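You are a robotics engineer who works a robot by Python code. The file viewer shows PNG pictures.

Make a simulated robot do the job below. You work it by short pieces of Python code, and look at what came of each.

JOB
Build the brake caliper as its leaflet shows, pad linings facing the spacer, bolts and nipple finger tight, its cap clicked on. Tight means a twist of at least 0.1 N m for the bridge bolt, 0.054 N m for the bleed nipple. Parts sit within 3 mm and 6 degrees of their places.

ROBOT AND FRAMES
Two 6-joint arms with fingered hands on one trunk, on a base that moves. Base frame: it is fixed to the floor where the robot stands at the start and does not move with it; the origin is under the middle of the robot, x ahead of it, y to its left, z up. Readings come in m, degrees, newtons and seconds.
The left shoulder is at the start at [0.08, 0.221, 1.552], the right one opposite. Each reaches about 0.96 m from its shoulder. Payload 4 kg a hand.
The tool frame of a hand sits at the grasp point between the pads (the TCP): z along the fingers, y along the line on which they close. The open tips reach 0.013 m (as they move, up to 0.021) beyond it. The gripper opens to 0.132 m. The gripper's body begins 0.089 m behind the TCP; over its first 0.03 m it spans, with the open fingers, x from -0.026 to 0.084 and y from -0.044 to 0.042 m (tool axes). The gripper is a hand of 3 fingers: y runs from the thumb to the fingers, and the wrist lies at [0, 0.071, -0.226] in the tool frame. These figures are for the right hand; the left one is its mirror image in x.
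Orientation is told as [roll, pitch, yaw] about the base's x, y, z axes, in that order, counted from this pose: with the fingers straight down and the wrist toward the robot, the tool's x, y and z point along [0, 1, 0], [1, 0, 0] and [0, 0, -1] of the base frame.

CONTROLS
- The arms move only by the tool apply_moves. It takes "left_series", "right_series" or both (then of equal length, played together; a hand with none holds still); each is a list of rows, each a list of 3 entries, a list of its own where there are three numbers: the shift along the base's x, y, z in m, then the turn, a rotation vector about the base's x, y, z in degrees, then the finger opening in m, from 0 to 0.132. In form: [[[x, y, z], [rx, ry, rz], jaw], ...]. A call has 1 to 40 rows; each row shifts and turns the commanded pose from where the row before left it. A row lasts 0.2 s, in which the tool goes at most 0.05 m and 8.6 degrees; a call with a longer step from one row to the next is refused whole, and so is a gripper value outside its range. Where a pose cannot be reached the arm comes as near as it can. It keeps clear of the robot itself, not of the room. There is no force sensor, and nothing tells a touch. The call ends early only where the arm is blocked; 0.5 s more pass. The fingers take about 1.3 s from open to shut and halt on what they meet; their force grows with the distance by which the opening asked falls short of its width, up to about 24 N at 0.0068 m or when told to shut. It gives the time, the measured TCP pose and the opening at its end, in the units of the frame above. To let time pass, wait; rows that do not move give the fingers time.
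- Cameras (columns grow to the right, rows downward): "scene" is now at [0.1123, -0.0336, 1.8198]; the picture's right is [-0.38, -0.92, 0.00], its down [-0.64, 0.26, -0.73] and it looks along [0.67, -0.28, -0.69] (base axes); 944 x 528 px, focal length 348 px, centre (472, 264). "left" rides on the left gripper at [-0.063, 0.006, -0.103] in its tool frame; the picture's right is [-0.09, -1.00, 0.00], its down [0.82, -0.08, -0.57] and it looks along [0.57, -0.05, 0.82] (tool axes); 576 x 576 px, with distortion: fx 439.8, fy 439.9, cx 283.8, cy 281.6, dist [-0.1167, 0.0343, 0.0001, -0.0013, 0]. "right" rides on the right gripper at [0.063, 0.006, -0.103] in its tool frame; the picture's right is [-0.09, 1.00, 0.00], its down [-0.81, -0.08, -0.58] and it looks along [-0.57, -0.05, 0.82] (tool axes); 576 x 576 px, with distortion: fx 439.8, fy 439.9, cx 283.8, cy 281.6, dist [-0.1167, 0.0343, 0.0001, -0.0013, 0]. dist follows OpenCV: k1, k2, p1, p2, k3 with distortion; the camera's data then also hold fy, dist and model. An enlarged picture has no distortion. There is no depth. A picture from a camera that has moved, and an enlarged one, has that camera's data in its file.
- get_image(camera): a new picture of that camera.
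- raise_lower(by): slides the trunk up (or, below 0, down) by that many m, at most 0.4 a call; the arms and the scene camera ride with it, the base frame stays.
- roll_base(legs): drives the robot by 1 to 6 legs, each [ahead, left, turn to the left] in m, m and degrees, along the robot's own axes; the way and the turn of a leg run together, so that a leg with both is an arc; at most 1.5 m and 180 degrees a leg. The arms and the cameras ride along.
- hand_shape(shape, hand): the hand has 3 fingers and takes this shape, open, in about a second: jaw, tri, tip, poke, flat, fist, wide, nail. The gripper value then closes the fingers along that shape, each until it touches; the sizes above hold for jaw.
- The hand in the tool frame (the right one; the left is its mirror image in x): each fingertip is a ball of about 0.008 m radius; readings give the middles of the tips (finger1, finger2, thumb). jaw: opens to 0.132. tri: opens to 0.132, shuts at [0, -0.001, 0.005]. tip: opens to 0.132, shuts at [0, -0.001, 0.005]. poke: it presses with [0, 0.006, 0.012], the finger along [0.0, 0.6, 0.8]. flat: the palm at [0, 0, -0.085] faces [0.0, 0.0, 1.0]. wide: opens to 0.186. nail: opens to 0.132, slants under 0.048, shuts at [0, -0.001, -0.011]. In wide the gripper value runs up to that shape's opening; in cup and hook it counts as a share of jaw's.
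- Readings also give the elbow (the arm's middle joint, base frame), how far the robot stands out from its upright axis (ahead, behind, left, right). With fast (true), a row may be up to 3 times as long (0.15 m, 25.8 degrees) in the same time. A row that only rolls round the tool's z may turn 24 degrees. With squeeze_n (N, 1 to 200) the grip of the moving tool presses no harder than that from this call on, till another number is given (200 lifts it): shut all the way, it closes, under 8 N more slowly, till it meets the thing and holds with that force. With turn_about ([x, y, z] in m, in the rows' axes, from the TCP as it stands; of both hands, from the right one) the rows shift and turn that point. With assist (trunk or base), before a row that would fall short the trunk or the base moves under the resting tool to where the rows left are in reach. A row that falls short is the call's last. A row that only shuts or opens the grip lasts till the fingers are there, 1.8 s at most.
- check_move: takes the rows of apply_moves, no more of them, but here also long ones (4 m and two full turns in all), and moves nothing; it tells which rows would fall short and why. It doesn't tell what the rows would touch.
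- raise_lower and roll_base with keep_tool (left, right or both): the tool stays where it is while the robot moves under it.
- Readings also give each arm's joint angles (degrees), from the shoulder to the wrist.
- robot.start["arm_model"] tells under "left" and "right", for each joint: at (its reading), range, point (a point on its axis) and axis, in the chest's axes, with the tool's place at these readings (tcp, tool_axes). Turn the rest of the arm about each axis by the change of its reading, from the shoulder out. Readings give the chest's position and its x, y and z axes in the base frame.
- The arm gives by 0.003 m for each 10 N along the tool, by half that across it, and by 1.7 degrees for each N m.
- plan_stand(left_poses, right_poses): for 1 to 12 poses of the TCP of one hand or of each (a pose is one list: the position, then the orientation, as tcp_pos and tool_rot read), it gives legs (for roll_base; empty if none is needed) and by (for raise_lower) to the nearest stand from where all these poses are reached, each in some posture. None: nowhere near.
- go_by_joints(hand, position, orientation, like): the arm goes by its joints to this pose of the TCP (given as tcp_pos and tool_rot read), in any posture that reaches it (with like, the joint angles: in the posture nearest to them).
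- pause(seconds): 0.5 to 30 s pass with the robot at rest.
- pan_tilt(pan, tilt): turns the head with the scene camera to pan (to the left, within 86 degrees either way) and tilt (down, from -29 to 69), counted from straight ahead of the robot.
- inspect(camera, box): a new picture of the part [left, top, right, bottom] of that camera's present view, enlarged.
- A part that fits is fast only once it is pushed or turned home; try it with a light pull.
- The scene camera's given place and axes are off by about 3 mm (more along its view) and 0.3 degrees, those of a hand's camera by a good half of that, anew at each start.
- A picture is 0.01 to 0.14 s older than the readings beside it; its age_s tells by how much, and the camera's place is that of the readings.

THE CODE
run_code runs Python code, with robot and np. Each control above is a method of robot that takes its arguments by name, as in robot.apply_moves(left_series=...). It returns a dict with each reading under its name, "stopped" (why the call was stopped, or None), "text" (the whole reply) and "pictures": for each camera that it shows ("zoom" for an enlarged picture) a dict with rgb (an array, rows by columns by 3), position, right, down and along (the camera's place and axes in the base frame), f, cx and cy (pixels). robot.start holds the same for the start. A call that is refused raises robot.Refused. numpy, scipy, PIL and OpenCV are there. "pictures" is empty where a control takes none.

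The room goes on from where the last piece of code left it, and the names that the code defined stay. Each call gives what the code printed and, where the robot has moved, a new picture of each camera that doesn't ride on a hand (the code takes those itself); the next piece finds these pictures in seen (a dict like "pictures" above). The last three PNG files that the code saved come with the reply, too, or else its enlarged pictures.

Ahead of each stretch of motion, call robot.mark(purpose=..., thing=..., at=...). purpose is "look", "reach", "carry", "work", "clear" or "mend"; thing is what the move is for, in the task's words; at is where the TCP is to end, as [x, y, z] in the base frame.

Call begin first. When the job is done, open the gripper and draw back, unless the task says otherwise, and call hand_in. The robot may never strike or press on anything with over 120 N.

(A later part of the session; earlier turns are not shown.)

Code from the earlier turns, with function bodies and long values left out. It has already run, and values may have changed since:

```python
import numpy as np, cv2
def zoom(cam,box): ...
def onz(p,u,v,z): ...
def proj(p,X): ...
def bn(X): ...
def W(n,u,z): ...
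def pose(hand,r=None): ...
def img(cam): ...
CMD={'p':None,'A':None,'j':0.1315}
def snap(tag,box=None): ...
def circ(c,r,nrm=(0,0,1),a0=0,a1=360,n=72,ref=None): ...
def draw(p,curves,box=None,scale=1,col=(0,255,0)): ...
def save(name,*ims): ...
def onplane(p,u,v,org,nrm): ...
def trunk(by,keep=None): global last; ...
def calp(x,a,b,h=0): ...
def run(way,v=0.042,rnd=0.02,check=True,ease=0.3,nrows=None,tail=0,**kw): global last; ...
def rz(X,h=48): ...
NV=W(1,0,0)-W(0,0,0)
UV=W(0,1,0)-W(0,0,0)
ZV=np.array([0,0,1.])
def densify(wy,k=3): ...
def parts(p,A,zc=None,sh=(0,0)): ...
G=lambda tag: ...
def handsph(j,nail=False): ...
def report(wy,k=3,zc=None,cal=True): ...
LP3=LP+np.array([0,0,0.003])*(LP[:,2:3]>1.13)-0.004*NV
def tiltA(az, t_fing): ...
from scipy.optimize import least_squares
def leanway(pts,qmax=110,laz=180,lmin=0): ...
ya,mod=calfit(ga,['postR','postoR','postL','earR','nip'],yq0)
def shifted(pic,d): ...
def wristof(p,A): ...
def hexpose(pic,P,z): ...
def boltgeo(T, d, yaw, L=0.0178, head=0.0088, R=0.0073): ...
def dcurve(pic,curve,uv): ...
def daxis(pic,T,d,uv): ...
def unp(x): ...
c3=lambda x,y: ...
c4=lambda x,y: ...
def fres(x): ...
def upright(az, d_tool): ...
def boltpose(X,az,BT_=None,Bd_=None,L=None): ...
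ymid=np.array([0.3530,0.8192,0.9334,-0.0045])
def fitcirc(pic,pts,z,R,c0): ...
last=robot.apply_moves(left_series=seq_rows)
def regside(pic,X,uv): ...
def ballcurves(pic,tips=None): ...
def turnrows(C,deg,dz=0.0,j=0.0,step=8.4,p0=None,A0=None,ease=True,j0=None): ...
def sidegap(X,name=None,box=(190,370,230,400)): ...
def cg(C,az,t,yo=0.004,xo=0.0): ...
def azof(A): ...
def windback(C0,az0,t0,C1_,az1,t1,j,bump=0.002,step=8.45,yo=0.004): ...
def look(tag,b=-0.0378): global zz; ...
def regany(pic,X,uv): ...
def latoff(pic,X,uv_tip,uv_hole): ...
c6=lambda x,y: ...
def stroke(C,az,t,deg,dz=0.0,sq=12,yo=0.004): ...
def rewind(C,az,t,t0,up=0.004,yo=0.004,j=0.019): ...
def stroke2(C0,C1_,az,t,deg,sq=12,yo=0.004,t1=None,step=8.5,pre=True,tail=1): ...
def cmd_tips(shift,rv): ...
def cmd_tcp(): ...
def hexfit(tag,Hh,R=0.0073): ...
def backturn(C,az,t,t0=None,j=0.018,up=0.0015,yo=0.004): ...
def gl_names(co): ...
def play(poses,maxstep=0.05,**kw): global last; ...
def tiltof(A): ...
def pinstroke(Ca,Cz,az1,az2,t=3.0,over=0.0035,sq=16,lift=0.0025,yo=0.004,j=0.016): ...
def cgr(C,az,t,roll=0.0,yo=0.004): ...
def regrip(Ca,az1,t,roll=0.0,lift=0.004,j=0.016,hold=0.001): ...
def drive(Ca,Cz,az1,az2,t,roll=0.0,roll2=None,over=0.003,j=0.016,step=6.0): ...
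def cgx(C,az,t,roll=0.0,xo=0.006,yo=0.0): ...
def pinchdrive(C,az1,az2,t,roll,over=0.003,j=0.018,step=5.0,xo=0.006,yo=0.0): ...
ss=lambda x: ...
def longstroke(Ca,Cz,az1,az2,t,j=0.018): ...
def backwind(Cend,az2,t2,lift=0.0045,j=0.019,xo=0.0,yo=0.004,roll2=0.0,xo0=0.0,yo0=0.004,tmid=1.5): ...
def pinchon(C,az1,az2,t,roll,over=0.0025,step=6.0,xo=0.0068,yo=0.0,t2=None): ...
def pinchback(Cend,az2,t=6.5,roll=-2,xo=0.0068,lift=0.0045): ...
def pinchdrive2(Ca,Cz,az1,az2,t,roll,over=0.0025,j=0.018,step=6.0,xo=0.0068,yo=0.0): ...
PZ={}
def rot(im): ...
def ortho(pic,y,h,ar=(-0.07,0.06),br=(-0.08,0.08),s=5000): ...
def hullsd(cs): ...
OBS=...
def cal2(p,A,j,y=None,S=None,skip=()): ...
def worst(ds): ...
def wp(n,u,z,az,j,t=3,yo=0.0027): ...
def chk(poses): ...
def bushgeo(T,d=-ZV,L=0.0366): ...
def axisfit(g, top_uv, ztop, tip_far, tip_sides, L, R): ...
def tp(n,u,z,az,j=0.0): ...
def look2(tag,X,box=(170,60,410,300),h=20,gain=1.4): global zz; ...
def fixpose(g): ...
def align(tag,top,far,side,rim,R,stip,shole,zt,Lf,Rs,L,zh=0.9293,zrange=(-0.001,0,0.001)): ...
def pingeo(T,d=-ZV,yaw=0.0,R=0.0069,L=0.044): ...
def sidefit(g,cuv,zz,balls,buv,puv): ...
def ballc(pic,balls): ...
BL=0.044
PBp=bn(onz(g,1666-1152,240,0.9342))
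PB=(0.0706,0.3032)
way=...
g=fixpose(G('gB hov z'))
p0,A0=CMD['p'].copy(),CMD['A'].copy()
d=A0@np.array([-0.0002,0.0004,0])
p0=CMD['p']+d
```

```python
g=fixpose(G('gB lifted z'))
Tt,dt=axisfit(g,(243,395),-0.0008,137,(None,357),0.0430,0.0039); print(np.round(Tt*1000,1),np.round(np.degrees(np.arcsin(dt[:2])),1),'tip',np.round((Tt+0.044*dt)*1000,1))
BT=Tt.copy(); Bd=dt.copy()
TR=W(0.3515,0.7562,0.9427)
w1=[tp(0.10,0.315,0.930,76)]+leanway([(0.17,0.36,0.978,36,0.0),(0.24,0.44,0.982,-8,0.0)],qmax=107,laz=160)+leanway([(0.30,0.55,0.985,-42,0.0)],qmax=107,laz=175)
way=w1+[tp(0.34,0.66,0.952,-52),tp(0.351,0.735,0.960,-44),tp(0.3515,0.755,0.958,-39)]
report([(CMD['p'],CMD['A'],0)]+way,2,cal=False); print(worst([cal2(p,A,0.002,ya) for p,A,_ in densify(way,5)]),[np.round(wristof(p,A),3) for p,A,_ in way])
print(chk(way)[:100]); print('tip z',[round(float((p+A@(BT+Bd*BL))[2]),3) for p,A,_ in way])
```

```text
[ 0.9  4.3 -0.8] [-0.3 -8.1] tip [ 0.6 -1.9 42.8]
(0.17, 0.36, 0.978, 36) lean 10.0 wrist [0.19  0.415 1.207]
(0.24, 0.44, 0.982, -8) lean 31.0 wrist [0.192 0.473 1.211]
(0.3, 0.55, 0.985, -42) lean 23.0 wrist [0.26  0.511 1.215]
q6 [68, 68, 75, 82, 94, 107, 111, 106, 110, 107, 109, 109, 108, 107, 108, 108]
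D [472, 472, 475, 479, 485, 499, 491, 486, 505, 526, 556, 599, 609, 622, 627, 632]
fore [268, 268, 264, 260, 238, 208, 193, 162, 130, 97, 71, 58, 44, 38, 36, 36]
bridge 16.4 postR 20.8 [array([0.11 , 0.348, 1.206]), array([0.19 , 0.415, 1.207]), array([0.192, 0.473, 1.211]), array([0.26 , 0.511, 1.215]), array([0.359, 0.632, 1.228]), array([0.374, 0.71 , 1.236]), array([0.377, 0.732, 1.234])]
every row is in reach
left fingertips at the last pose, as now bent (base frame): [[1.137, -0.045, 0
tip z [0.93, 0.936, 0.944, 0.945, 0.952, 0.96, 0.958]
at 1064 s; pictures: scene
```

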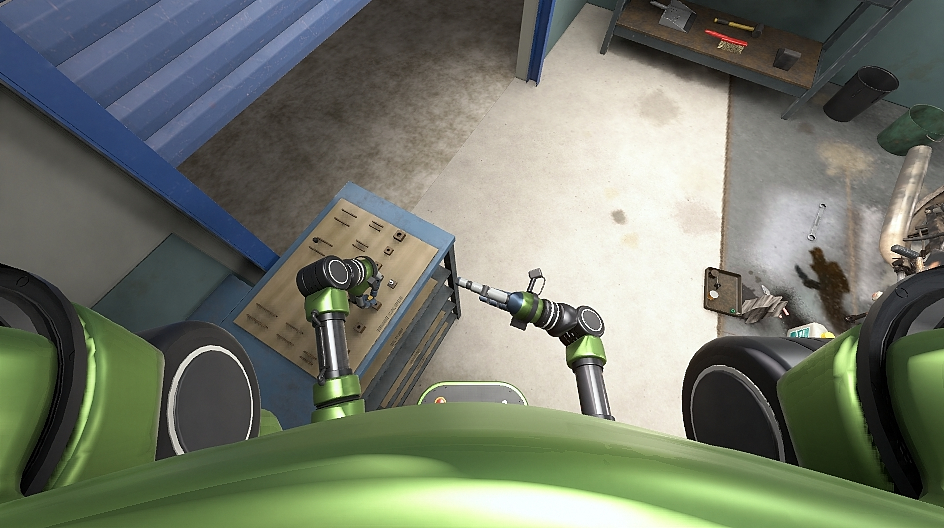

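```python
robot.mark(purpose='carry',thing='guide pin',at=[float(x) for x in way[-1][0]])
if run(way,v=0.032,tail=2,squeeze_n=7):
    look2('gB cal',TR+0.012*ZV,box=(210,100,370,260),h=16,gain=1.4)
```

```text
t 1070.0 stopped None | tcp [0.3472 0.7565 1.0016] rot [0.1, -8.6, -80.3] open 0.0004 tips [[-0.0111, 0.0075, 0.005], [0.0116, 0.0075, 0.0049], [-0.0004, -0.0098, 0.004]] q [81.8, 23.4, 0.0, 70.8, -28.8, -107.9, -67.3] chest z 1.5785 {}
   err mm (n,u,z) [-0.6 -0.4  1. ] rows 27
at 1070 s; pictures: scene, a.png
```

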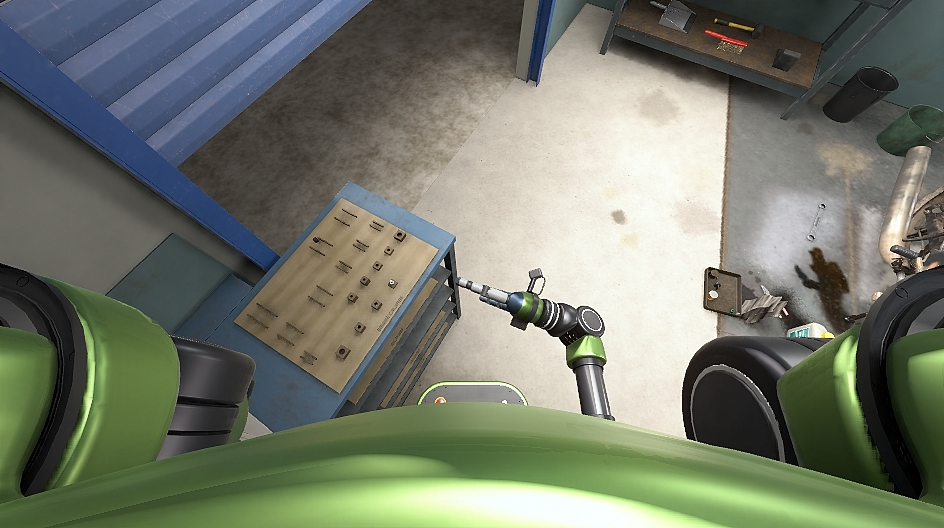

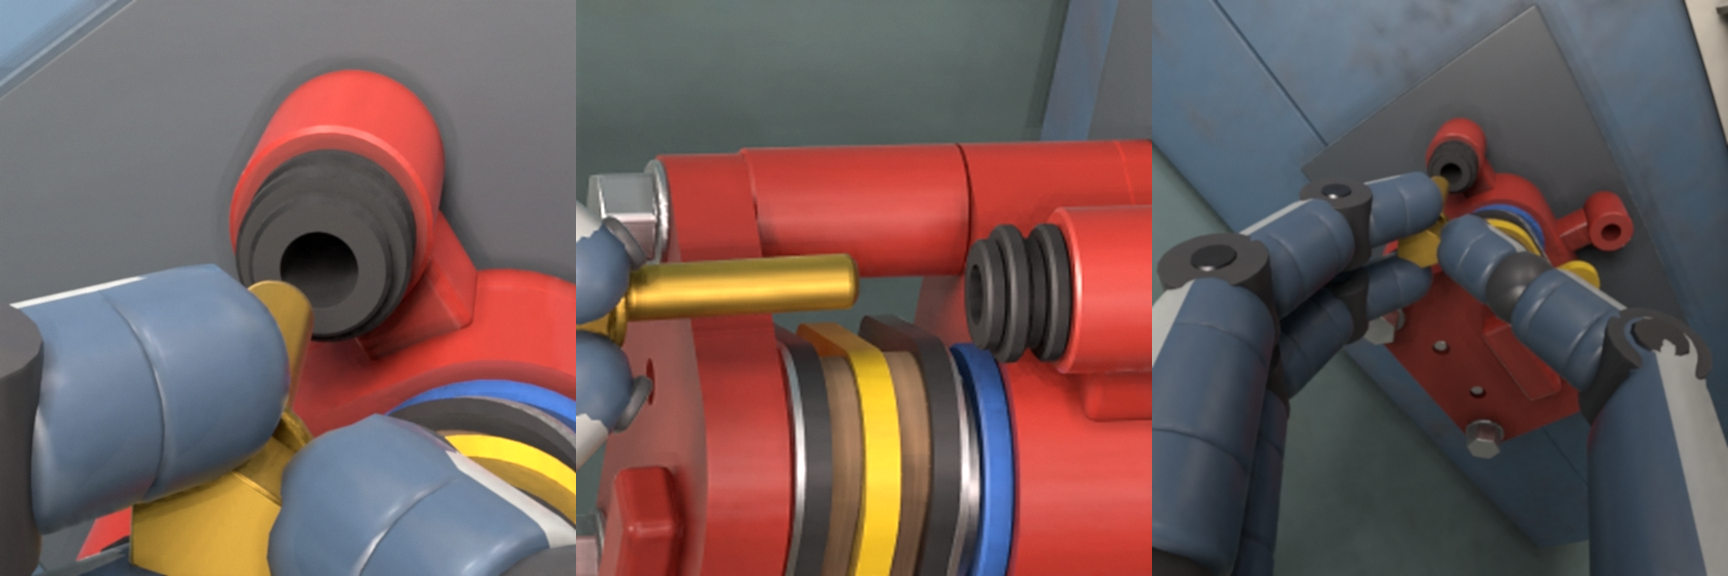

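```python
for zh in (0.9427,0.941):
    Hh=align('gB cal',(206,538),281,312,[(280,270),(358,270),(319,232),(319,308)],0.0043,(856-576,280),(975-576,295),-0.0008,0.043,0.0039,BL,zh=zh,zrange=(0,))
```

```text
[ 0.9  4.4 -0.8] [-0.5 -7.1] off [ -1.3   2.6 -16.5] lat pred -2.7 side [ -2.6 -17.2] world tilt [ 0.8 -1.3]
hole [0.3497 0.7547 0.9427]
[ 0.9  4.4 -0.8] [-0.5 -7.1] off [ -0.8   3.  -18.2] lat pred -2.7 side [ -2.6 -17.2] world tilt [ 0.8 -1.3]
hole [0.3502 0.7551 0.941 ]
at 1070 s; pictures: none, as the robot has not moved
```

```python
Bd=np.array([-0.009,-0.1236,1.0]); Bd/=np.linalg.norm(Bd)
tipc=CMD['p']+CMD['A']@(BT+Bd*BL); d=-0.0011*NV+0.0027*UV
Bd2=np.array([-0.012,-0.115,1.0]); Bd2/=np.linalg.norm(Bd2); A0=upright(-39,Bd2); off=A0@(BT+Bd*BL)
play([(tipc+d*k-z_*ZV-off,A0,0.0) for k,z_ in ((0.4,0.003),(0.85,0.008),(1,0.012),(1,0.0138),(1,0.0138))])
look2('gB in0',TR+0.012*ZV,box=(220,130,340,250),h=16,gain=1.5)
```

```text
t 1071.1 stopped None | tcp [0.3484 0.7593 0.9885] rot [0.6, -7.1, -80.5] open 0.0004 tips [[-0.0111, 0.0075, 0.005], [0.0116, 0.0075, 0.0049], [-0.0004, -0.0098, 0.004]] q [81.3, 23.9, 0.0, 67.8, -29.9, -106.1, -65.7] chest z 1.5785 {}
   err mm [1.  0.6 1.6]
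at 1071 s; pictures: scene, a.png
```

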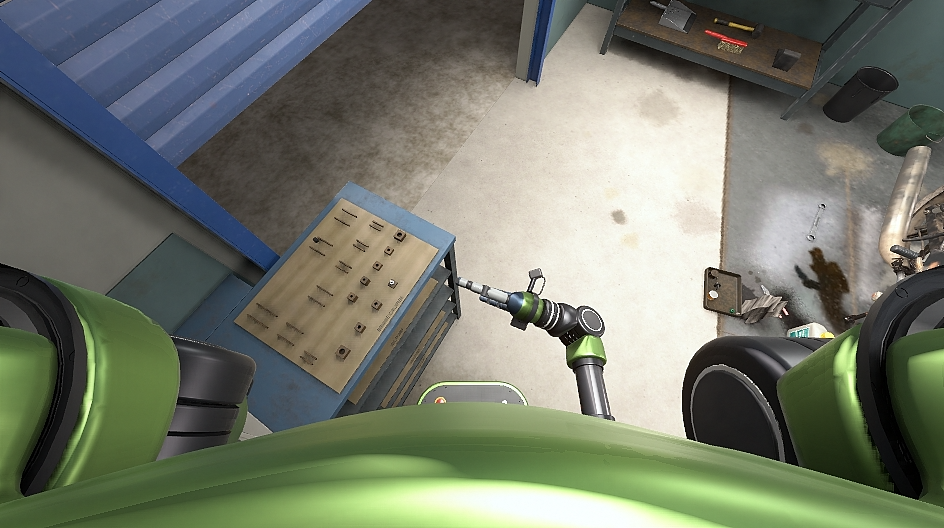

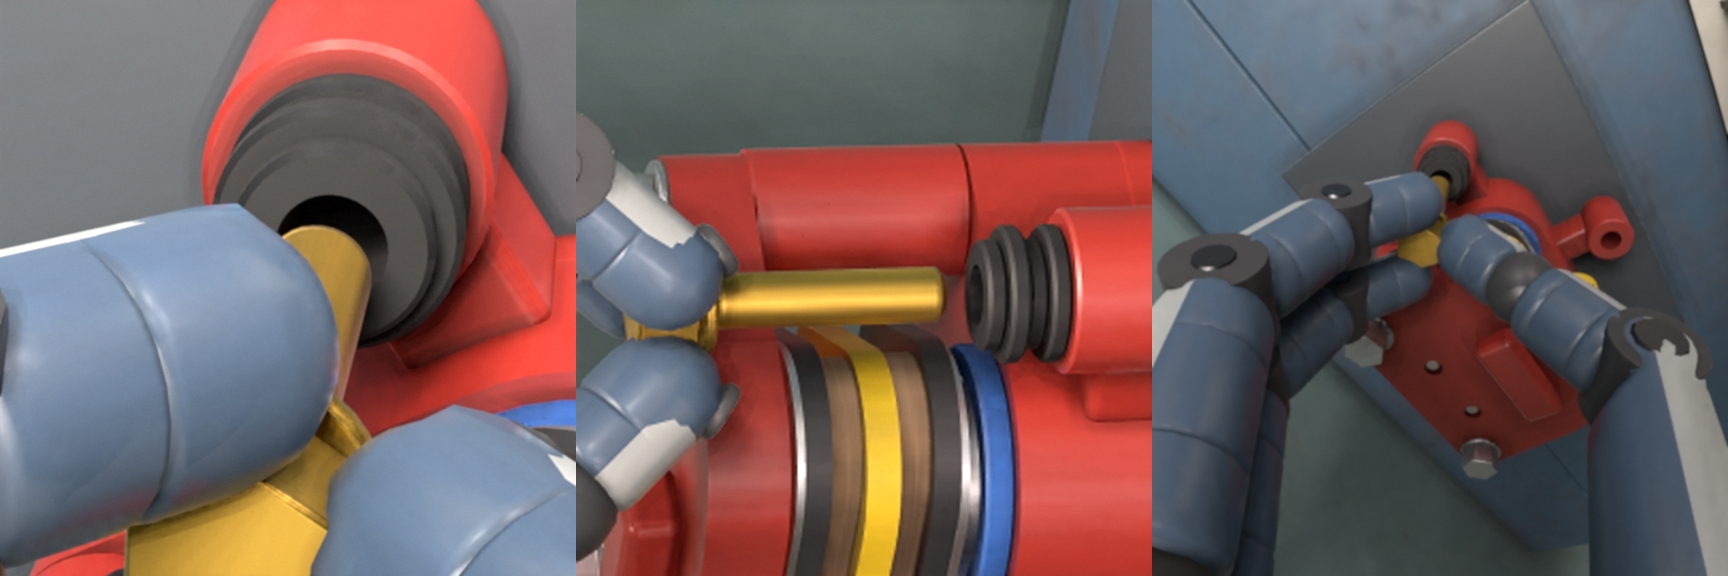

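```python
for zh in (0.9427,0.941):
    Hh=align('gB in0',(227,573),226,371,[(330,195),(387,250),(285,218),(370,211),(373,284)],0.0043,(941-576,293.5),(975-576,295),-0.0008,0.043,0.0039,BL,zh=zh,zrange=(0,))
```

```text
[ 1.   4.3 -0.8] [-0.7 -7.3] off [-0.2  0.2 -4.4] lat pred -0.3 side [-0.4 -5. ] world tilt [-0.1 -0. ]
hole [0.3509 0.7545 0.9427]
[ 1.   4.3 -0.8] [-0.7 -7.3] off [ 0.3  0.6 -6.1] lat pred -0.3 side [-0.4 -5. ] world tilt [-0.1 -0. ]
hole [0.3514 0.755  0.941 ]
at 1071 s; pictures: none, as the robot has not moved
```

```python
p0=CMD['p']-0.0001*NV+0.0003*UV
robot.mark(purpose='work',thing='guide pin',at=[float(x) for x in p0-0.034*ZV])
play([(p0-z_*ZV,A0,0.0) for z_ in (0.002,0.0045,0.007,0.010,0.013)])
look2('gB in1',TR+0.012*ZV,box=(220,130,340,250),h=16,gain=1.5)
```

```text
t 1072.5 stopped None | tcp [0.3465 0.7602 0.9761] rot [0.6, -7.1, -80.5] open 0.0004 tips [[-0.0111, 0.0075, 0.005], [0.0116, 0.0075, 0.0049], [-0.0004, -0.0098, 0.004]] q [81.3, 24.1, 0.0, 65.2, -29.6, -104.1, -64.6] chest z 1.5785 {}
   err mm [-0.7  1.2  2.2]
at 1072 s; pictures: scene, a.png
```

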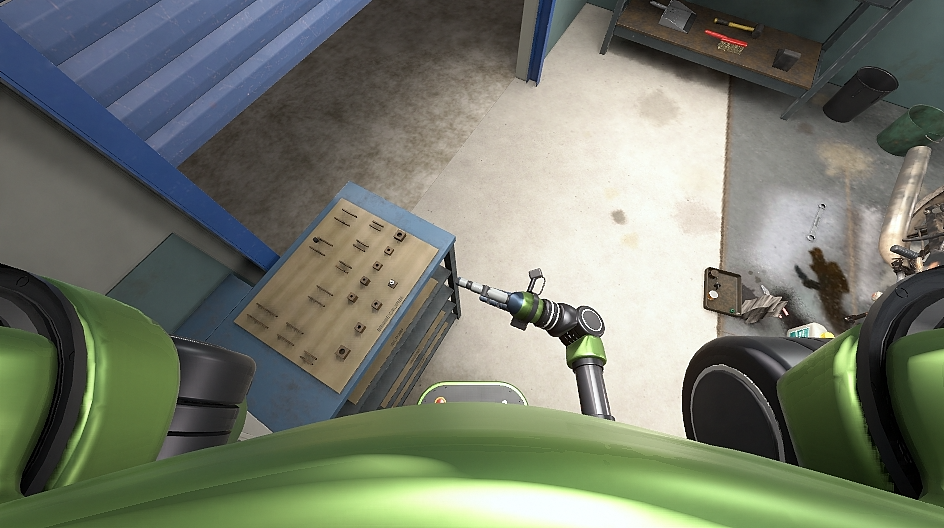

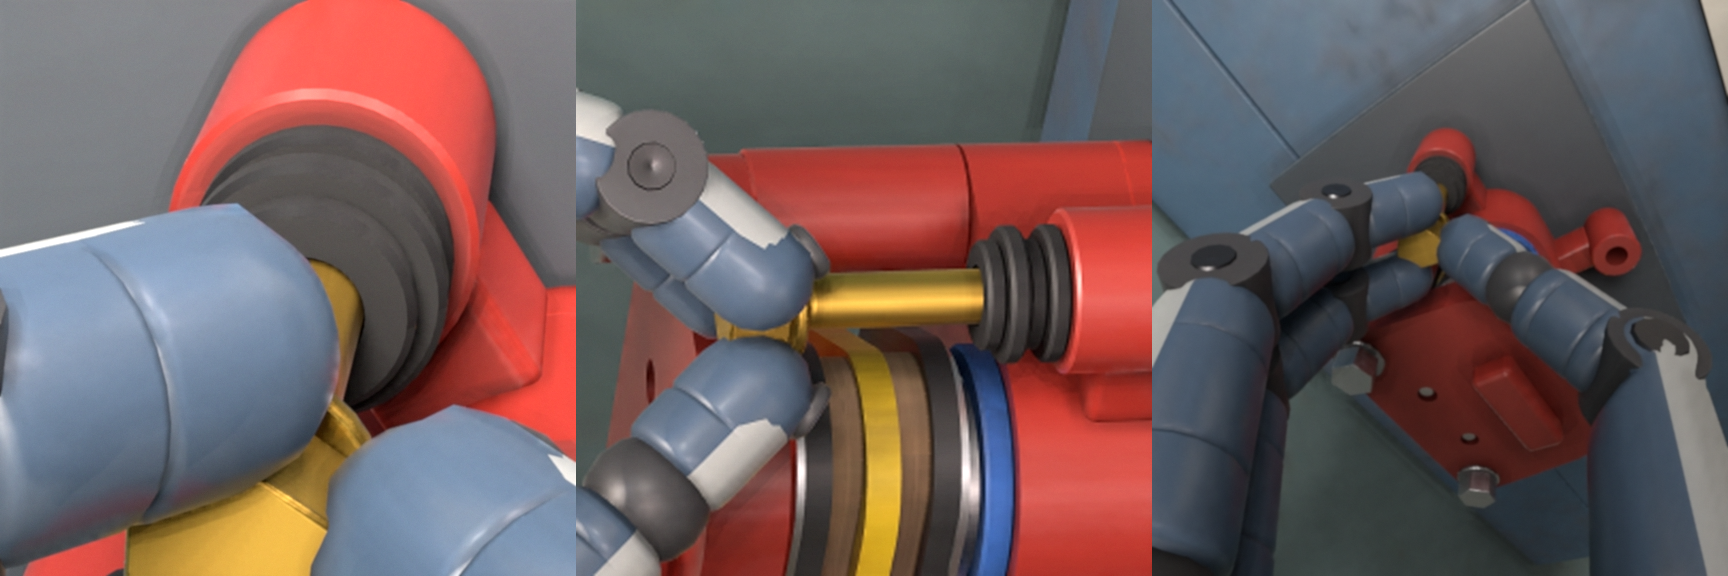

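```python
p0=CMD['p'].copy(); d=0.0003*NV-0.0003*UV; p1=p0+d-0.021*ZV
play([(p0+d*k-0.021*k*ZV,A0,0.0) for k in (0.15,0.4,0.65,0.88,1)]+[(p1,A0,0.012),(p1+0.002*ZV,A0,0.014),(p1+0.007*ZV,A0,0.014),(p1+0.010*ZV,A0,0.013)])
look2('gB rel',TR+0.012*ZV,box=(200,130,360,290),h=16,gain=1.5)
```

```text
t 1075.1 stopped None | tcp [0.348  0.7592 0.9641] rot [0.6, -7.1, -80.5] open 0.0124 tips [[-0.0122, 0.0138, 0.0051], [0.0123, 0.0141, 0.0048], [-0.0001, -0.016, 0.004]] q [81.3, 24.5, 0.0, 62.7, -29.3, -102.2, -63.4] chest z 1.5785 {}
   err mm [0.5 0.6 1.2]
at 1075 s; pictures: scene, a.png
```

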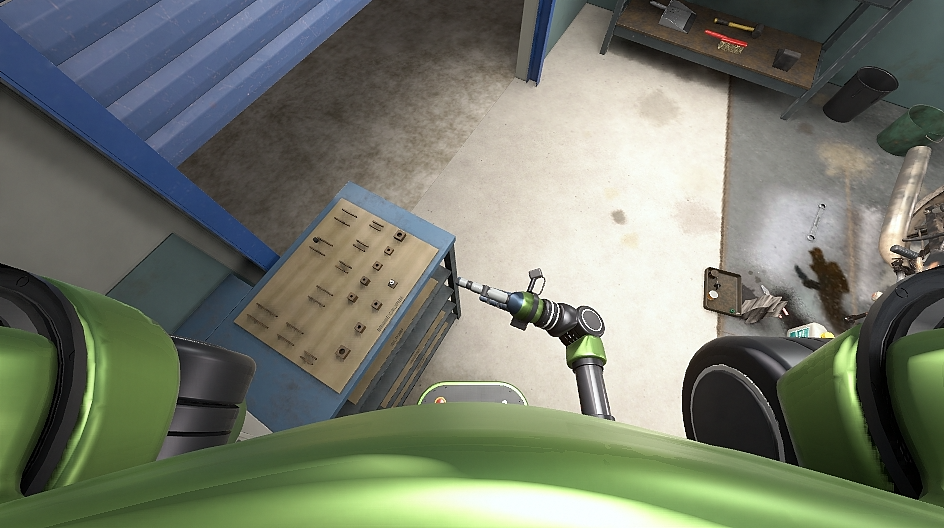

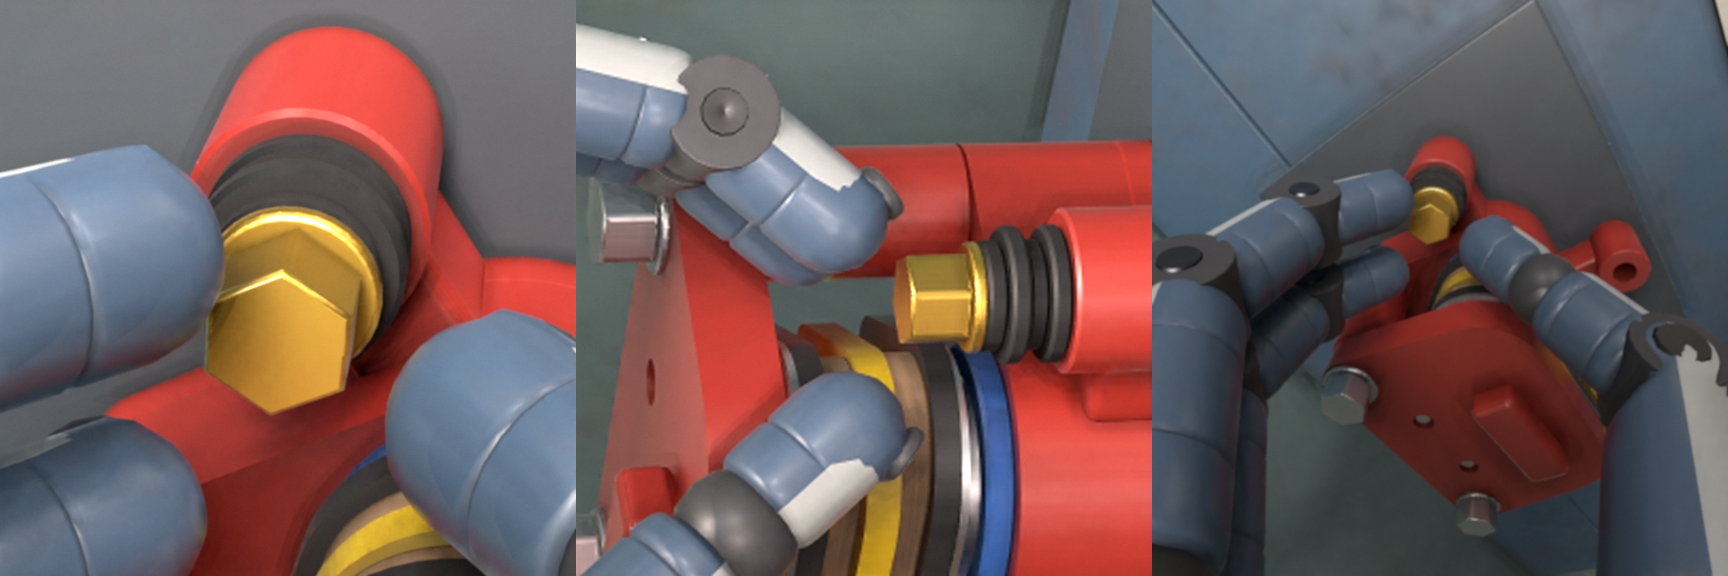

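```python
p0=CMD['p'].copy(); d=A0@np.array([0,0.002,0]); d[2]=0.001; p1=p0+d
ps=[(p1,A0,0.008),(p1,A0,0.0),(p1-0.003*ZV,A0,0.0),(p1-0.006*ZV,A0,0.0),(p1-0.006*ZV,A0,0.0)]
print(worst([cal2(p,A,-0.008,ya) for p,A,_ in ps]))
robot.mark(purpose='work',thing='guide pin',at=[float(x) for x in ps[-1][0]])
play(ps,squeeze_n=12); look2('gB press',TR+0.012*ZV,box=(200,130,360,290),h=16,gain=1.5)
```

```text
bridge 3.3 stack 4.8
t 1076.6 stopped None | tcp [0.3503 0.7572 0.9616] rot [0.5, -7.2, -80.5] open 0.0 tips [[-0.0123, 0.005, 0.0046], [0.0119, 0.0027, 0.0051], [-0.0001, -0.002, 0.0024]] q [81.1, 25.0, 0.0, 61.5, -29.2, -101.7, -62.8] chest z 1.5789 {}
   err mm [ 1.2 -0.2  3.7]
at 1077 s; pictures: scene, a.png
```

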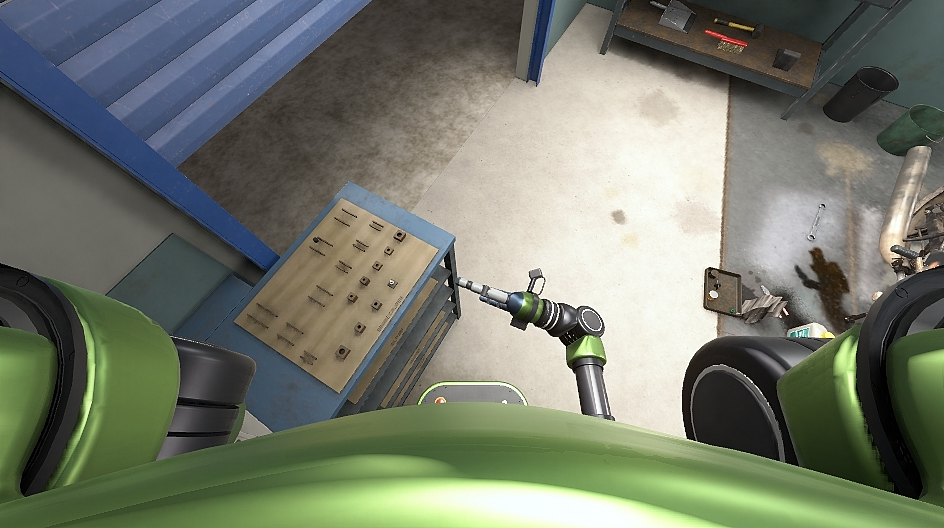

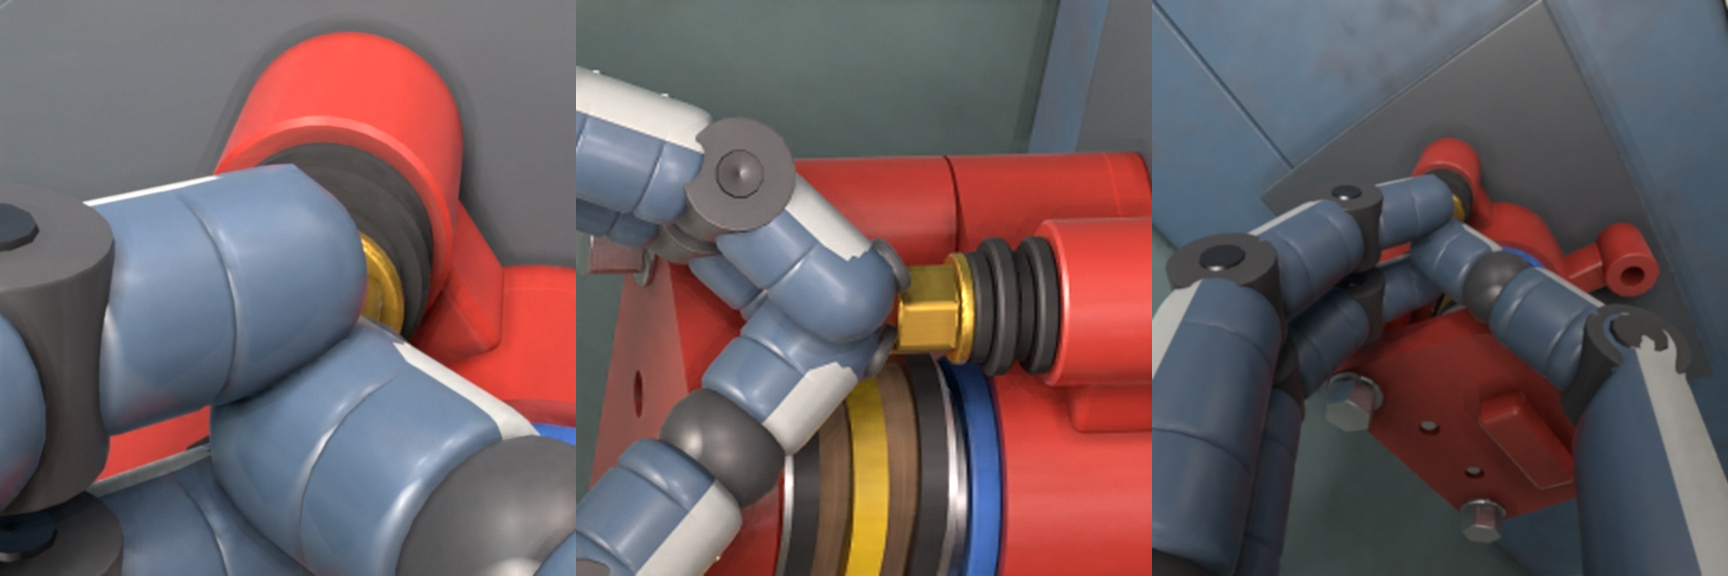

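```python
g=fixpose(G('nip far z')); s2=PZ['nip2']
def nipgeo(Bc,d=-ZV,yaw=0.0,R=0.0064,hh=0.008,hs=0.0095,rs=0.0032,ht=0.007):
    # Bc: centre of the hex's underside
    e1=np.cos(yaw)*NV+np.sin(yaw)*UV; e1=e1-d*(e1@d); e1/=np.linalg.norm(e1); e2=np.cross(-d,e1); out=[]
    for h_ in (0,hh):
        hx=[Bc-d*h_+R*(np.cos(a)*e1+np.sin(a)*e2) for a in np.radians(np.arange(7)*60)]
        out.append(np.vstack([np.linspace(a,b,10) for a,b in zip(hx[:-1],hx[1:])]))
    return out+[circ(Bc-d*hh,rs,nrm=d),circ(Bc-d*(hh+hs-0.0008),rs,nrm=d),circ(Bc-d*(hh+hs),rs-0.0008,nrm=d),circ(Bc+d*ht,0.0036,nrm=d)]
obs=[(g,'top',(325,366)),(s2,'top',(724-576,293))]
hv={'g':[(0,1,(315,229)),(0,0,(281,184)),(1,1,(228,263)),(1,0,(196,216)),(2,1,(200,335)),(2,0,(171,288)),(5,1,(372,277)),(3,1,(257,381))],
    's':[(3,1,(875-576,250)),(3,0,(969-576,263)),(2,1,(870-576,332)),(2,0,(961-576,343)),(4,1,(846-576,222)),(4,0,(932-576,232)),(1,1,(825-576,385)),(1,0,(915-576,396)),(0,1,(790-576,345))]}
def res(x,k0,k1):
    Bc=W(x[0],x[1],x[2]); R,hh,hs,yaw=x[3:7]; ss_=shifted(s2,np.array(x[7:10])); r=[]
    for key,pic,k in (('g',g,0),('s',ss_,k1)):
        for i,up,uv in hv[key]:
            a=yaw+np.radians(60*(i if key=='g' else k-i if k0 else k+i)); r+=list(proj(pic,Bc+R*(np.cos(a)*NV+np.sin(a)*UV)+up*hh*ZV)-np.array(uv))
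    r+=list(proj(g,Bc+(hh+hs)*ZV)-np.array((325,366)))+list(proj(ss_,Bc+(hh+hs)*ZV)-np.array((724-576,293)))
    return np.r_[r,np.array(x[7:10])*1500]
best=min(((least_squares(res,[0.072,0.23,0.897,0.0064,0.008,0.0095,0,0,0,0],x_scale=[.001]*6+[.1]+[.001]*3,args=(k0,k1)),k0,k1) for k0 in (0,1) for k1 in range(6)),key=lambda t:t[0].cost)
x=best[0].x; print(best[1:],np.round(x,4),np.round(best[0].fun,1))
Bn=W(*x[:3]); ss_=shifted(s2,x[7:10])
save('a.png',draw(g,nipgeo(Bn,yaw=x[6],R=x[3],hh=x[4],hs=x[5]),scale=1.5),draw(ss_,nipgeo(Bn,yaw=x[6],R=x[3],hh=x[4],hs=x[5]),scale=1.5))
print('block height',bn(onplane(ss_,1123-576,250,*[]) ) if False else '')
Xc=onz(ss_,1052-576,240,x[2]); 
print(least_squares(lambda h:proj(ss_,Xc-h[0]*ZV)-np.array([1127-576,250]),[0.005],x_scale=0.001).x)
```

```text
(0, 1) [ 0.0714  0.2296  0.8984  0.0061  0.0086  0.01   -0.0029 -0.0005 -0.0017  0.0004] [-0.4  0.7 -0.6  1.6 -1.  -2.7  1.  -0.6 -0.5  0.7  0.4  0.5  0.2 -0.  -0.7 -0.7  3.4  0.6  0.6  1.3 -0.6  0.4 -0.5  2.4 -4.  -1.5  0.4  2.2 -0.4
 -3.  -0.3 -1.5 -0.6  5.9  1.3  0.6  1.9 -7.1 -0.7 -2.6  0.6]
block height 
[0.007]
at 1077 s; pictures: a.png
```

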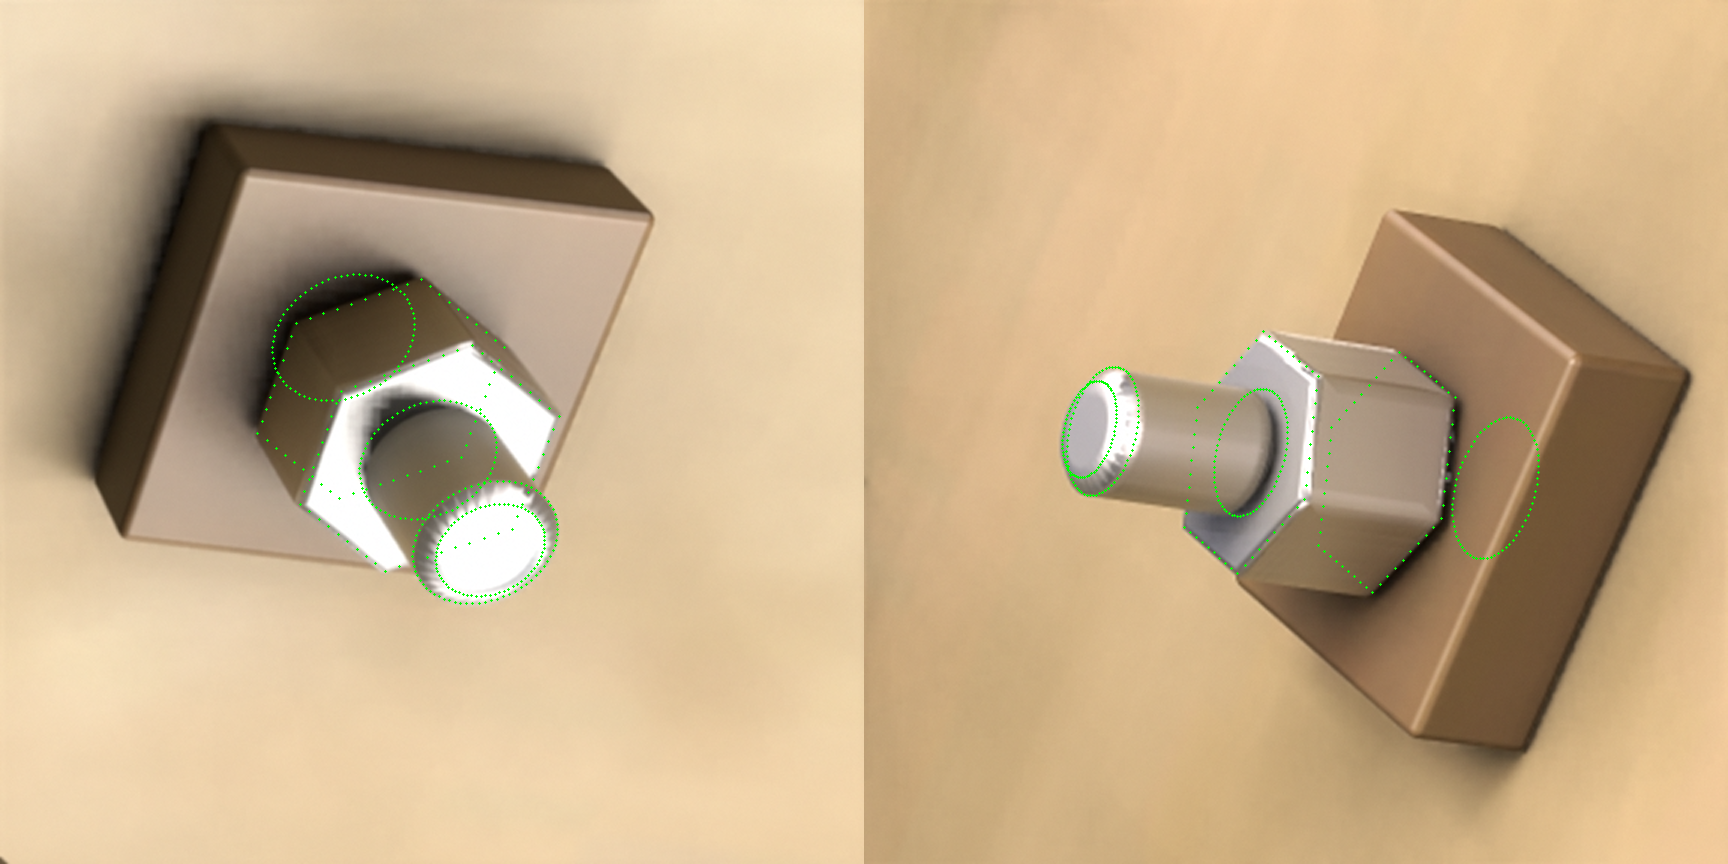

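```python
pr,Ar=pose('right'); wr_=pr+Ar@np.array([0,0.071,-0.226]); el=np.array(last['right_elbow']); print('fore len',np.linalg.norm(wr_-el))
zs=zoom('scene',[470,250,720,430]); f_=(el-wr_)/np.linalg.norm(el-wr_)
cs=[circ(wr_+f_*t_,0.04,nrm=f_) for t_ in (0,0.05,0.10,0.15,0.20)]
pl,Al=pose('left'); wl=pl+Al@np.array([0,0.071,-0.226]); el2=np.array(last['left_elbow']); f2=(el2-wl)/np.linalg.norm(el2-wl)
zf=rz(W(0.22,0.68,1.19),90)
save('a.png',draw(zs,cs,scale=1.3),np.ascontiguousarray(np.rot90(draw(zf,[circ(wl+f2*t_,0.04,nrm=f2) for t_ in (0,0.05,0.10,0.15,0.20,0.25)]+[LP3[::3]],scale=1.3),-1)))
```

```text
fore len 0.34549211342154235
at 1077 s; pictures: a.png
```

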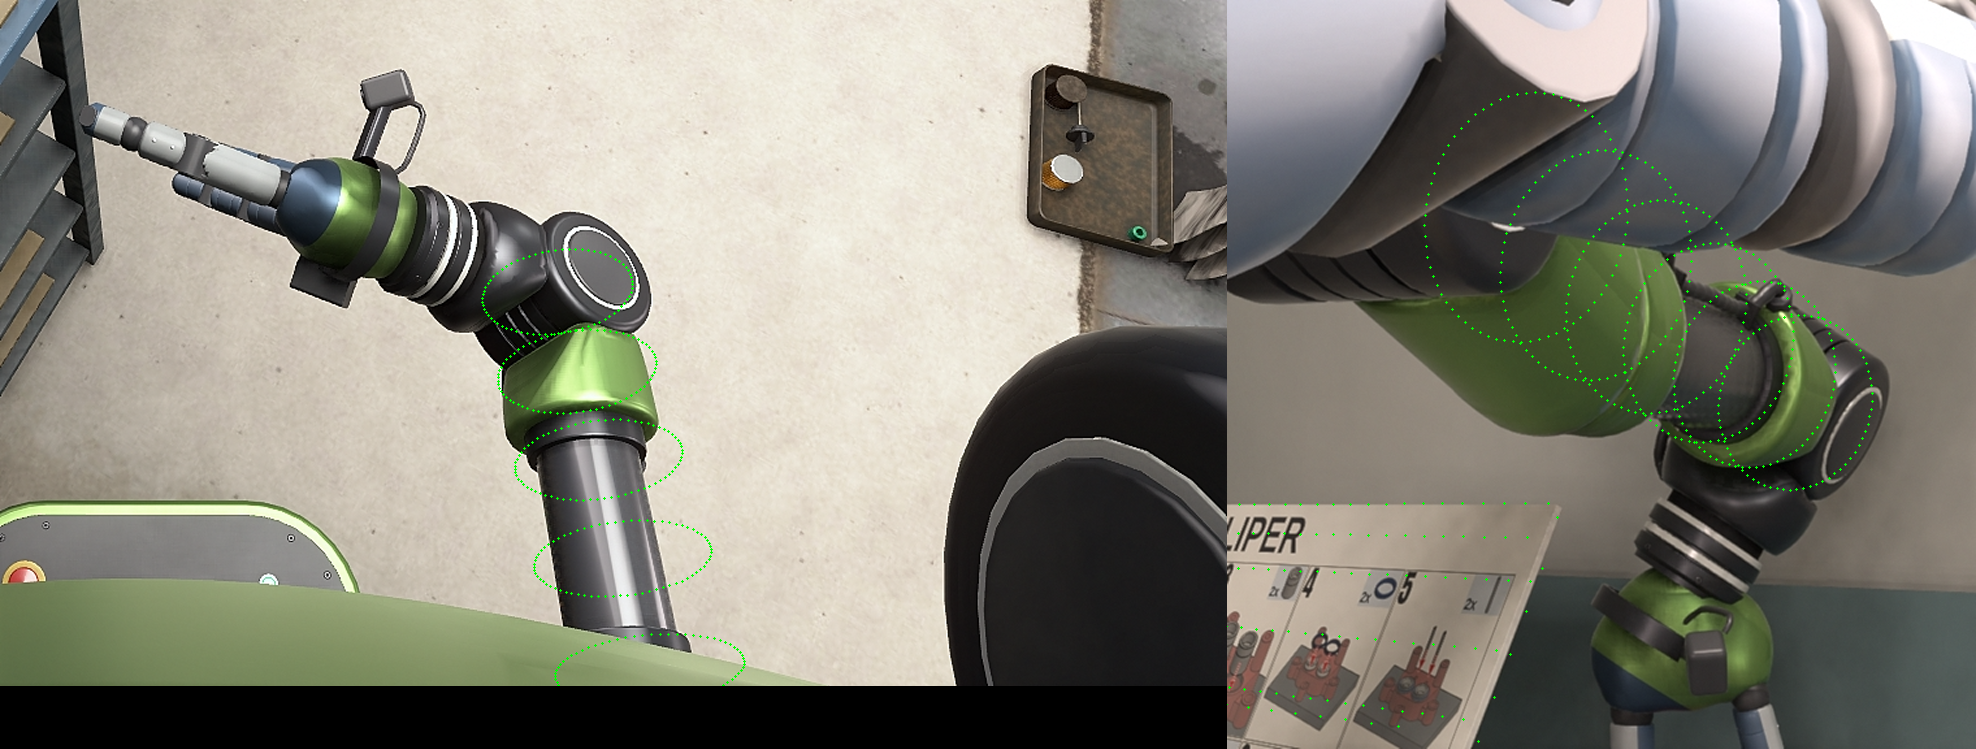

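```python
OBS['gpL']=(hullsd([(-.002,.0616,.010)]),-0.004,0.020); OBS['gpR']=(hullsd([(-.002,-.0616,.010)]),-0.004,0.020)
def tipsph(yA,yB,yT):
    def one(yb): return handsph(2*(yb-0.008))
    SA,SB,ST=one(max(yA,0.008)),one(max(yB,0.008)),one(max(-yT-0.001,0.008))
    a=SA[:18].copy(); b=SB[18:36].copy(); t=ST[36:].copy()
    if yA<0.008: a[:12,1]+=(yA-0.008)*np.linspace(1,0.2,12)
    return np.vstack([a,b,t])
NB=lambda h,y=ymid: calp(y,-0.0438,0,h)
for t_,roll in ((5,0),(3,6),(0,10)):
    print('tilt',t_,'roll',roll)
    for az in (-135,-125,-115,-100,-85,-75,-65):
        print('  ',az,' | '.join(worst([cal2(*cgx(NB(h_),az,t_,roll,0.006,0),0,S=tipsph(*ys),skip=('boss','web')) for ys in ((-0.006,0.011,-0.011),(0.016,0.016,-0.016))]) for h_ in (0.003,0.009,0.016,0.024)))
```

```text
tilt 5 roll 0
   -135 bridge -9.7 stack -7.4 | bridge -8.9 stack -5.6 | bridge -7.1 stack -2.4 | bridge -4.3 stack 2.1
   -125 bridge -1.2 stack 0.1 | bridge -1.1 stack 1.1 | bridge -0.4 stack 3.2 | bridge 1.5 tab 5.0
   -115 bridge 6.8 stack 7.6 | tab 6.2 bridge 6.8 | tab 5.1 bridge 7.1 | tab 5.5 bridge 8.2
   -100 tab 6.5 house 6.6 | tab 3.5 house 9.6 | tab 2.1 stack 14.5 | tab 2.7 bridge 14.5
   -85 tab 3.3 house 3.7 | tab 0.8 house 7.4 | tab -1.1 bridge 8.2 | tab -0.3 bridge 8.5
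   -75 tab 0.8 house 1.5 | tab -1.7 bridge 2.3 | tab -3.2 bridge 2.8 | tab -2.1 bridge 3.4
   -65 bridge -4.2 stack -1.8 | tab -4.1 bridge -3.4 | tab -5.4 bridge -2.4 | tab -3.6 bridge -1.3
tilt 3 roll 6
   -135 bridge -5.3 stack -3.7 | bridge -5.1 stack -2.5 | bridge -3.9 stack 0.1 | bridge -1.7 tab 3.0
   -125 bridge 2.9 stack 3.9 | bridge 2.9 stack 4.4 | bridge 3.3 tab 4.9 | bridge 4.5 tab 5.1
   -115 house 8.9 tab 9.4 | tab 6.2 bridge 10.4 | tab 5.2 bridge 10.4 | tab 5.7 bridge 10.8
   -100 tab 6.8 house 6.8 | tab 3.5 house 9.8 | tab 2.2 stack 14.7 | tab 2.9 stack 14.7
   -85 house 3.8 tab 3.9 | tab 0.8 house 7.5 | tab -0.9 bridge 10.3 | tab -0.0 bridge 10.3
   -75 tab 1.5 house 1.7 | tab -1.3 bridge 5.3 | tab -3.1 bridge 5.2 | tab -1.9 bridge 5.2
   -65 tab -1.0 bridge -0.5 | tab -3.7 bridge -0.5 | tab -5.2 bridge -0.3 | tab -3.4 bridge 0.2
tilt 0 roll 10
   -135 bridge -2.5 stack -0.8 | bridge -2.4 stack 0.3 | bridge -1.5 stack 2.4 | bridge 0.4 tab 3.2
   -125 bridge 5.4 stack 6.3 | bridge 5.4 tab 5.9 | tab 5.0 bridge 5.6 | tab 5.2 bridge 6.5
   -115 house 9.2 tab 9.6 | tab 6.4 house 11.5 | tab 5.3 bridge 12.5 | tab 5.8 bridge 12.7
   -100 house 6.9 tab 7.4 | tab 3.7 house 9.8 | tab 2.4 stack 14.8 | tab 3.0 stack 14.8
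   -85 house 3.8 tab 4.5 | tab 1.1 house 7.3 | tab -0.8 bridge 11.4 | tab 0.0 bridge 11.0
   -75 house 1.5 tab 2.4 | tab -0.7 house 5.7 | tab -2.9 bridge 6.4 | tab -1.8 bridge 6.4
   -65 house -0.3 tab -0.1 | tab -3.2 bridge 1.1 | tab -5.1 bridge 1.0 | tab -3.4 bridge 1.0
at 1077 s; pictures: none, as the robot has not moved
```

```python
def roller(phi,h,az=-95,t=5,rr=0.0095,j=0.03,y=ymid):
    c=NB(h,y)+rr*(np.cos(np.radians(phi))*NV+np.sin(np.radians(phi))*UV); A=tiltA(az,t)
    return c-A@np.array([0,-j/2-0.009,0.004]),A
PS={'p-122':cgx(NB(0.003),-122,3,0),'p-105':cgx(NB(0.004),-105,3,0),'p-80':cgx(NB(0.003),-80,3,0),'r220':roller(220,0.011),'r180':roller(180,0.011),'r70':roller(70,0.011),'r180b':roller(180,0.011,az=-80,t=2),'nip':cg(W(0.0714,0.2296,0.905),60,3),'nip0':cg(W(0.0714,0.2296,0.94),1,3),'cap':cg(W(0.355,0.231,0.90),100,3),'cap-100':cg(W(0.355,0.231,0.90),-100,3)}
print(list(PS))
for sh in ((0,-0.10),(0,-0.15),(0,-0.18),(0,-0.21),(0.02,-0.2),(0.02,-0.23),(-0.03,-0.15),(-0.06,-0.1),(-0.1,0),(-0.12,0),(-0.09,-0.05)):
    o=[parts(p,A,1.586,sh) for p,A in PS.values()]
    print(sh,' '.join('%d/%d/%d'%(min(x['fore'],x['wr'],x['hand'])*1000,x['D']*1000,x['q6']) if x else '--' for x in o))
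print([np.round(wristof(p,A),3) for p,A in PS.values()])
print(last['robot x, y, heading'],bn(np.array([*last['robot x, y, heading'][:2],0])),np.degrees(np.arctan2(NV[1],NV[0])))
```

```text
['p-122', 'p-105', 'p-80', 'r220', 'r180', 'r70', 'r180b', 'nip', 'nip0', 'cap', 'cap-100']
(0, -0.1) -4/659/47 0/663/53 8/677/65 5/649/63 5/650/62 10/662/61 10/661/69 321/525/80 328/525/116 285/667/61 337/701/85
(0, -0.15) 3/685/42 9/688/47 24/702/58 14/673/58 13/675/57 21/687/55 22/685/63 348/511/84 360/507/119 309/657/66 356/683/86
(0, -0.18) 10/702/37 18/705/42 41/718/51 21/689/54 21/691/53 32/703/50 32/700/59 358/505/88 379/498/120 322/653/68 372/674/85
(0, -0.21) 24/720/27 -- -- 31/706/49 31/708/48 52/720/40 46/716/52 358/501/92 395/490/122 335/650/71 388/667/84
(0.02, -0.2) 12/703/36 20/705/41 42/718/49 23/688/53 23/690/52 33/703/49 34/699/57 358/494/89 385/483/120 329/637/71 376/655/86
(0.02, -0.23) -- -- -- 33/706/47 33/708/46 -- 48/716/51 358/490/93 400/477/122 342/634/73 394/648/85
(-0.03, -0.15) 9/702/38 17/707/44 -- 20/692/55 20/693/55 31/706/52 30/704/60 354/525/87 371/522/120 313/679/64 370/704/81
(-0.06, -0.1) 4/696/41 12/701/48 34/717/57 17/689/59 17/690/59 26/702/56 26/702/65 340/552/84 355/555/119 303/710/55 --
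(-0.1, 0) -1/683/48 5/690/56 21/709/67 12/682/66 11/682/66 19/694/63 20/697/72 314/610/78 328/622/112 -- --
(-0.12, 0) 2/697/46 11/705/53 -- 18/697/64 17/697/63 28/709/60 30/713/68 320/621/78 337/633/112 -- --
(-0.09, -0.05) 2/694/44 10/701/51 33/718/60 16/690/62 16/691/61 25/703/59 26/705/67 329/585/81 343/593/116 -- --
[array([0.273, 0.773, 1.17 ]), array([0.288, 0.764, 1.171]), array([0.314, 0.76 , 1.17 ]), array([0.295, 0.739, 1.182]), array([0.293, 0.745, 1.182]), array([0.306, 0.754, 1.182]), array([0.315, 0.734, 1.178]), array([0.099, 0.277, 1.138]), array([0.126, 0.231, 1.173]), array([0.345, 0.285, 1.133]), array([0.345, 0.177, 1.133])]
[0.4516, 0.2176, -100.5] [-0.3467  0.4979  0.    ] -40.5
at 1077 s; pictures: none, as the robot has not moved
```

```python
print('right cam',bn(img('right')['position']),'right tcp',bn(pose('right')[0]),'elbow',bn(np.array(last['right_elbow'])))
p0,A0=CMD['p'].copy(),CMD['A'].copy()
way=[(p0+0.012*ZV-0.003*UV,A0,0.008),(W(0.342,0.72,0.982),tiltA(-55,6),0.02)]
print(worst([cal2(p,A,j,ya,skip=('gpR',)) for p,A,j in densify([(p0,A0,0)]+way,5)])); report(way,2,cal=False)
robot.mark(purpose='clear',thing='guide pin',at=[float(x) for x in way[-1][0]])
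run(way,v=0.025)
zz=rz(calp(ya,0,-0.02,0.01),32); sc=img('scene'); save('a.png',zz['rgb']); save('b.png',zoom('scene',[330,150,690,430])['rgb'])
```

```text
right cam [-0.2695  0.1249  1.143 ] right tcp [-0.1773  0.1915  1.1034] elbow [-0.5663  0.4383  1.2271]
bridge 5.0 stack 5.7
q6 [102, 104, 103, 102]
D [655, 651, 637, 623]
fore [23, 25, 28, 34]
t 1078.2 stopped None | tcp [0.3414 0.7205 0.9851] rot [-0.4, -6.4, -96.1] open 0.0203 tips [[-0.0117, 0.0185, 0.0052], [0.0118, 0.018, 0.0049], [-0.0003, -0.0192, 0.0042]] q [76.8, 19.8, 0.0, 73.0, -32.5, -102.3, -76.8] chest z 1.5784 {}
   err mm (n,u,z) [-0.6  0.5  3.1] rows 6
at 1078 s; pictures: scene, a.png, b.png
```

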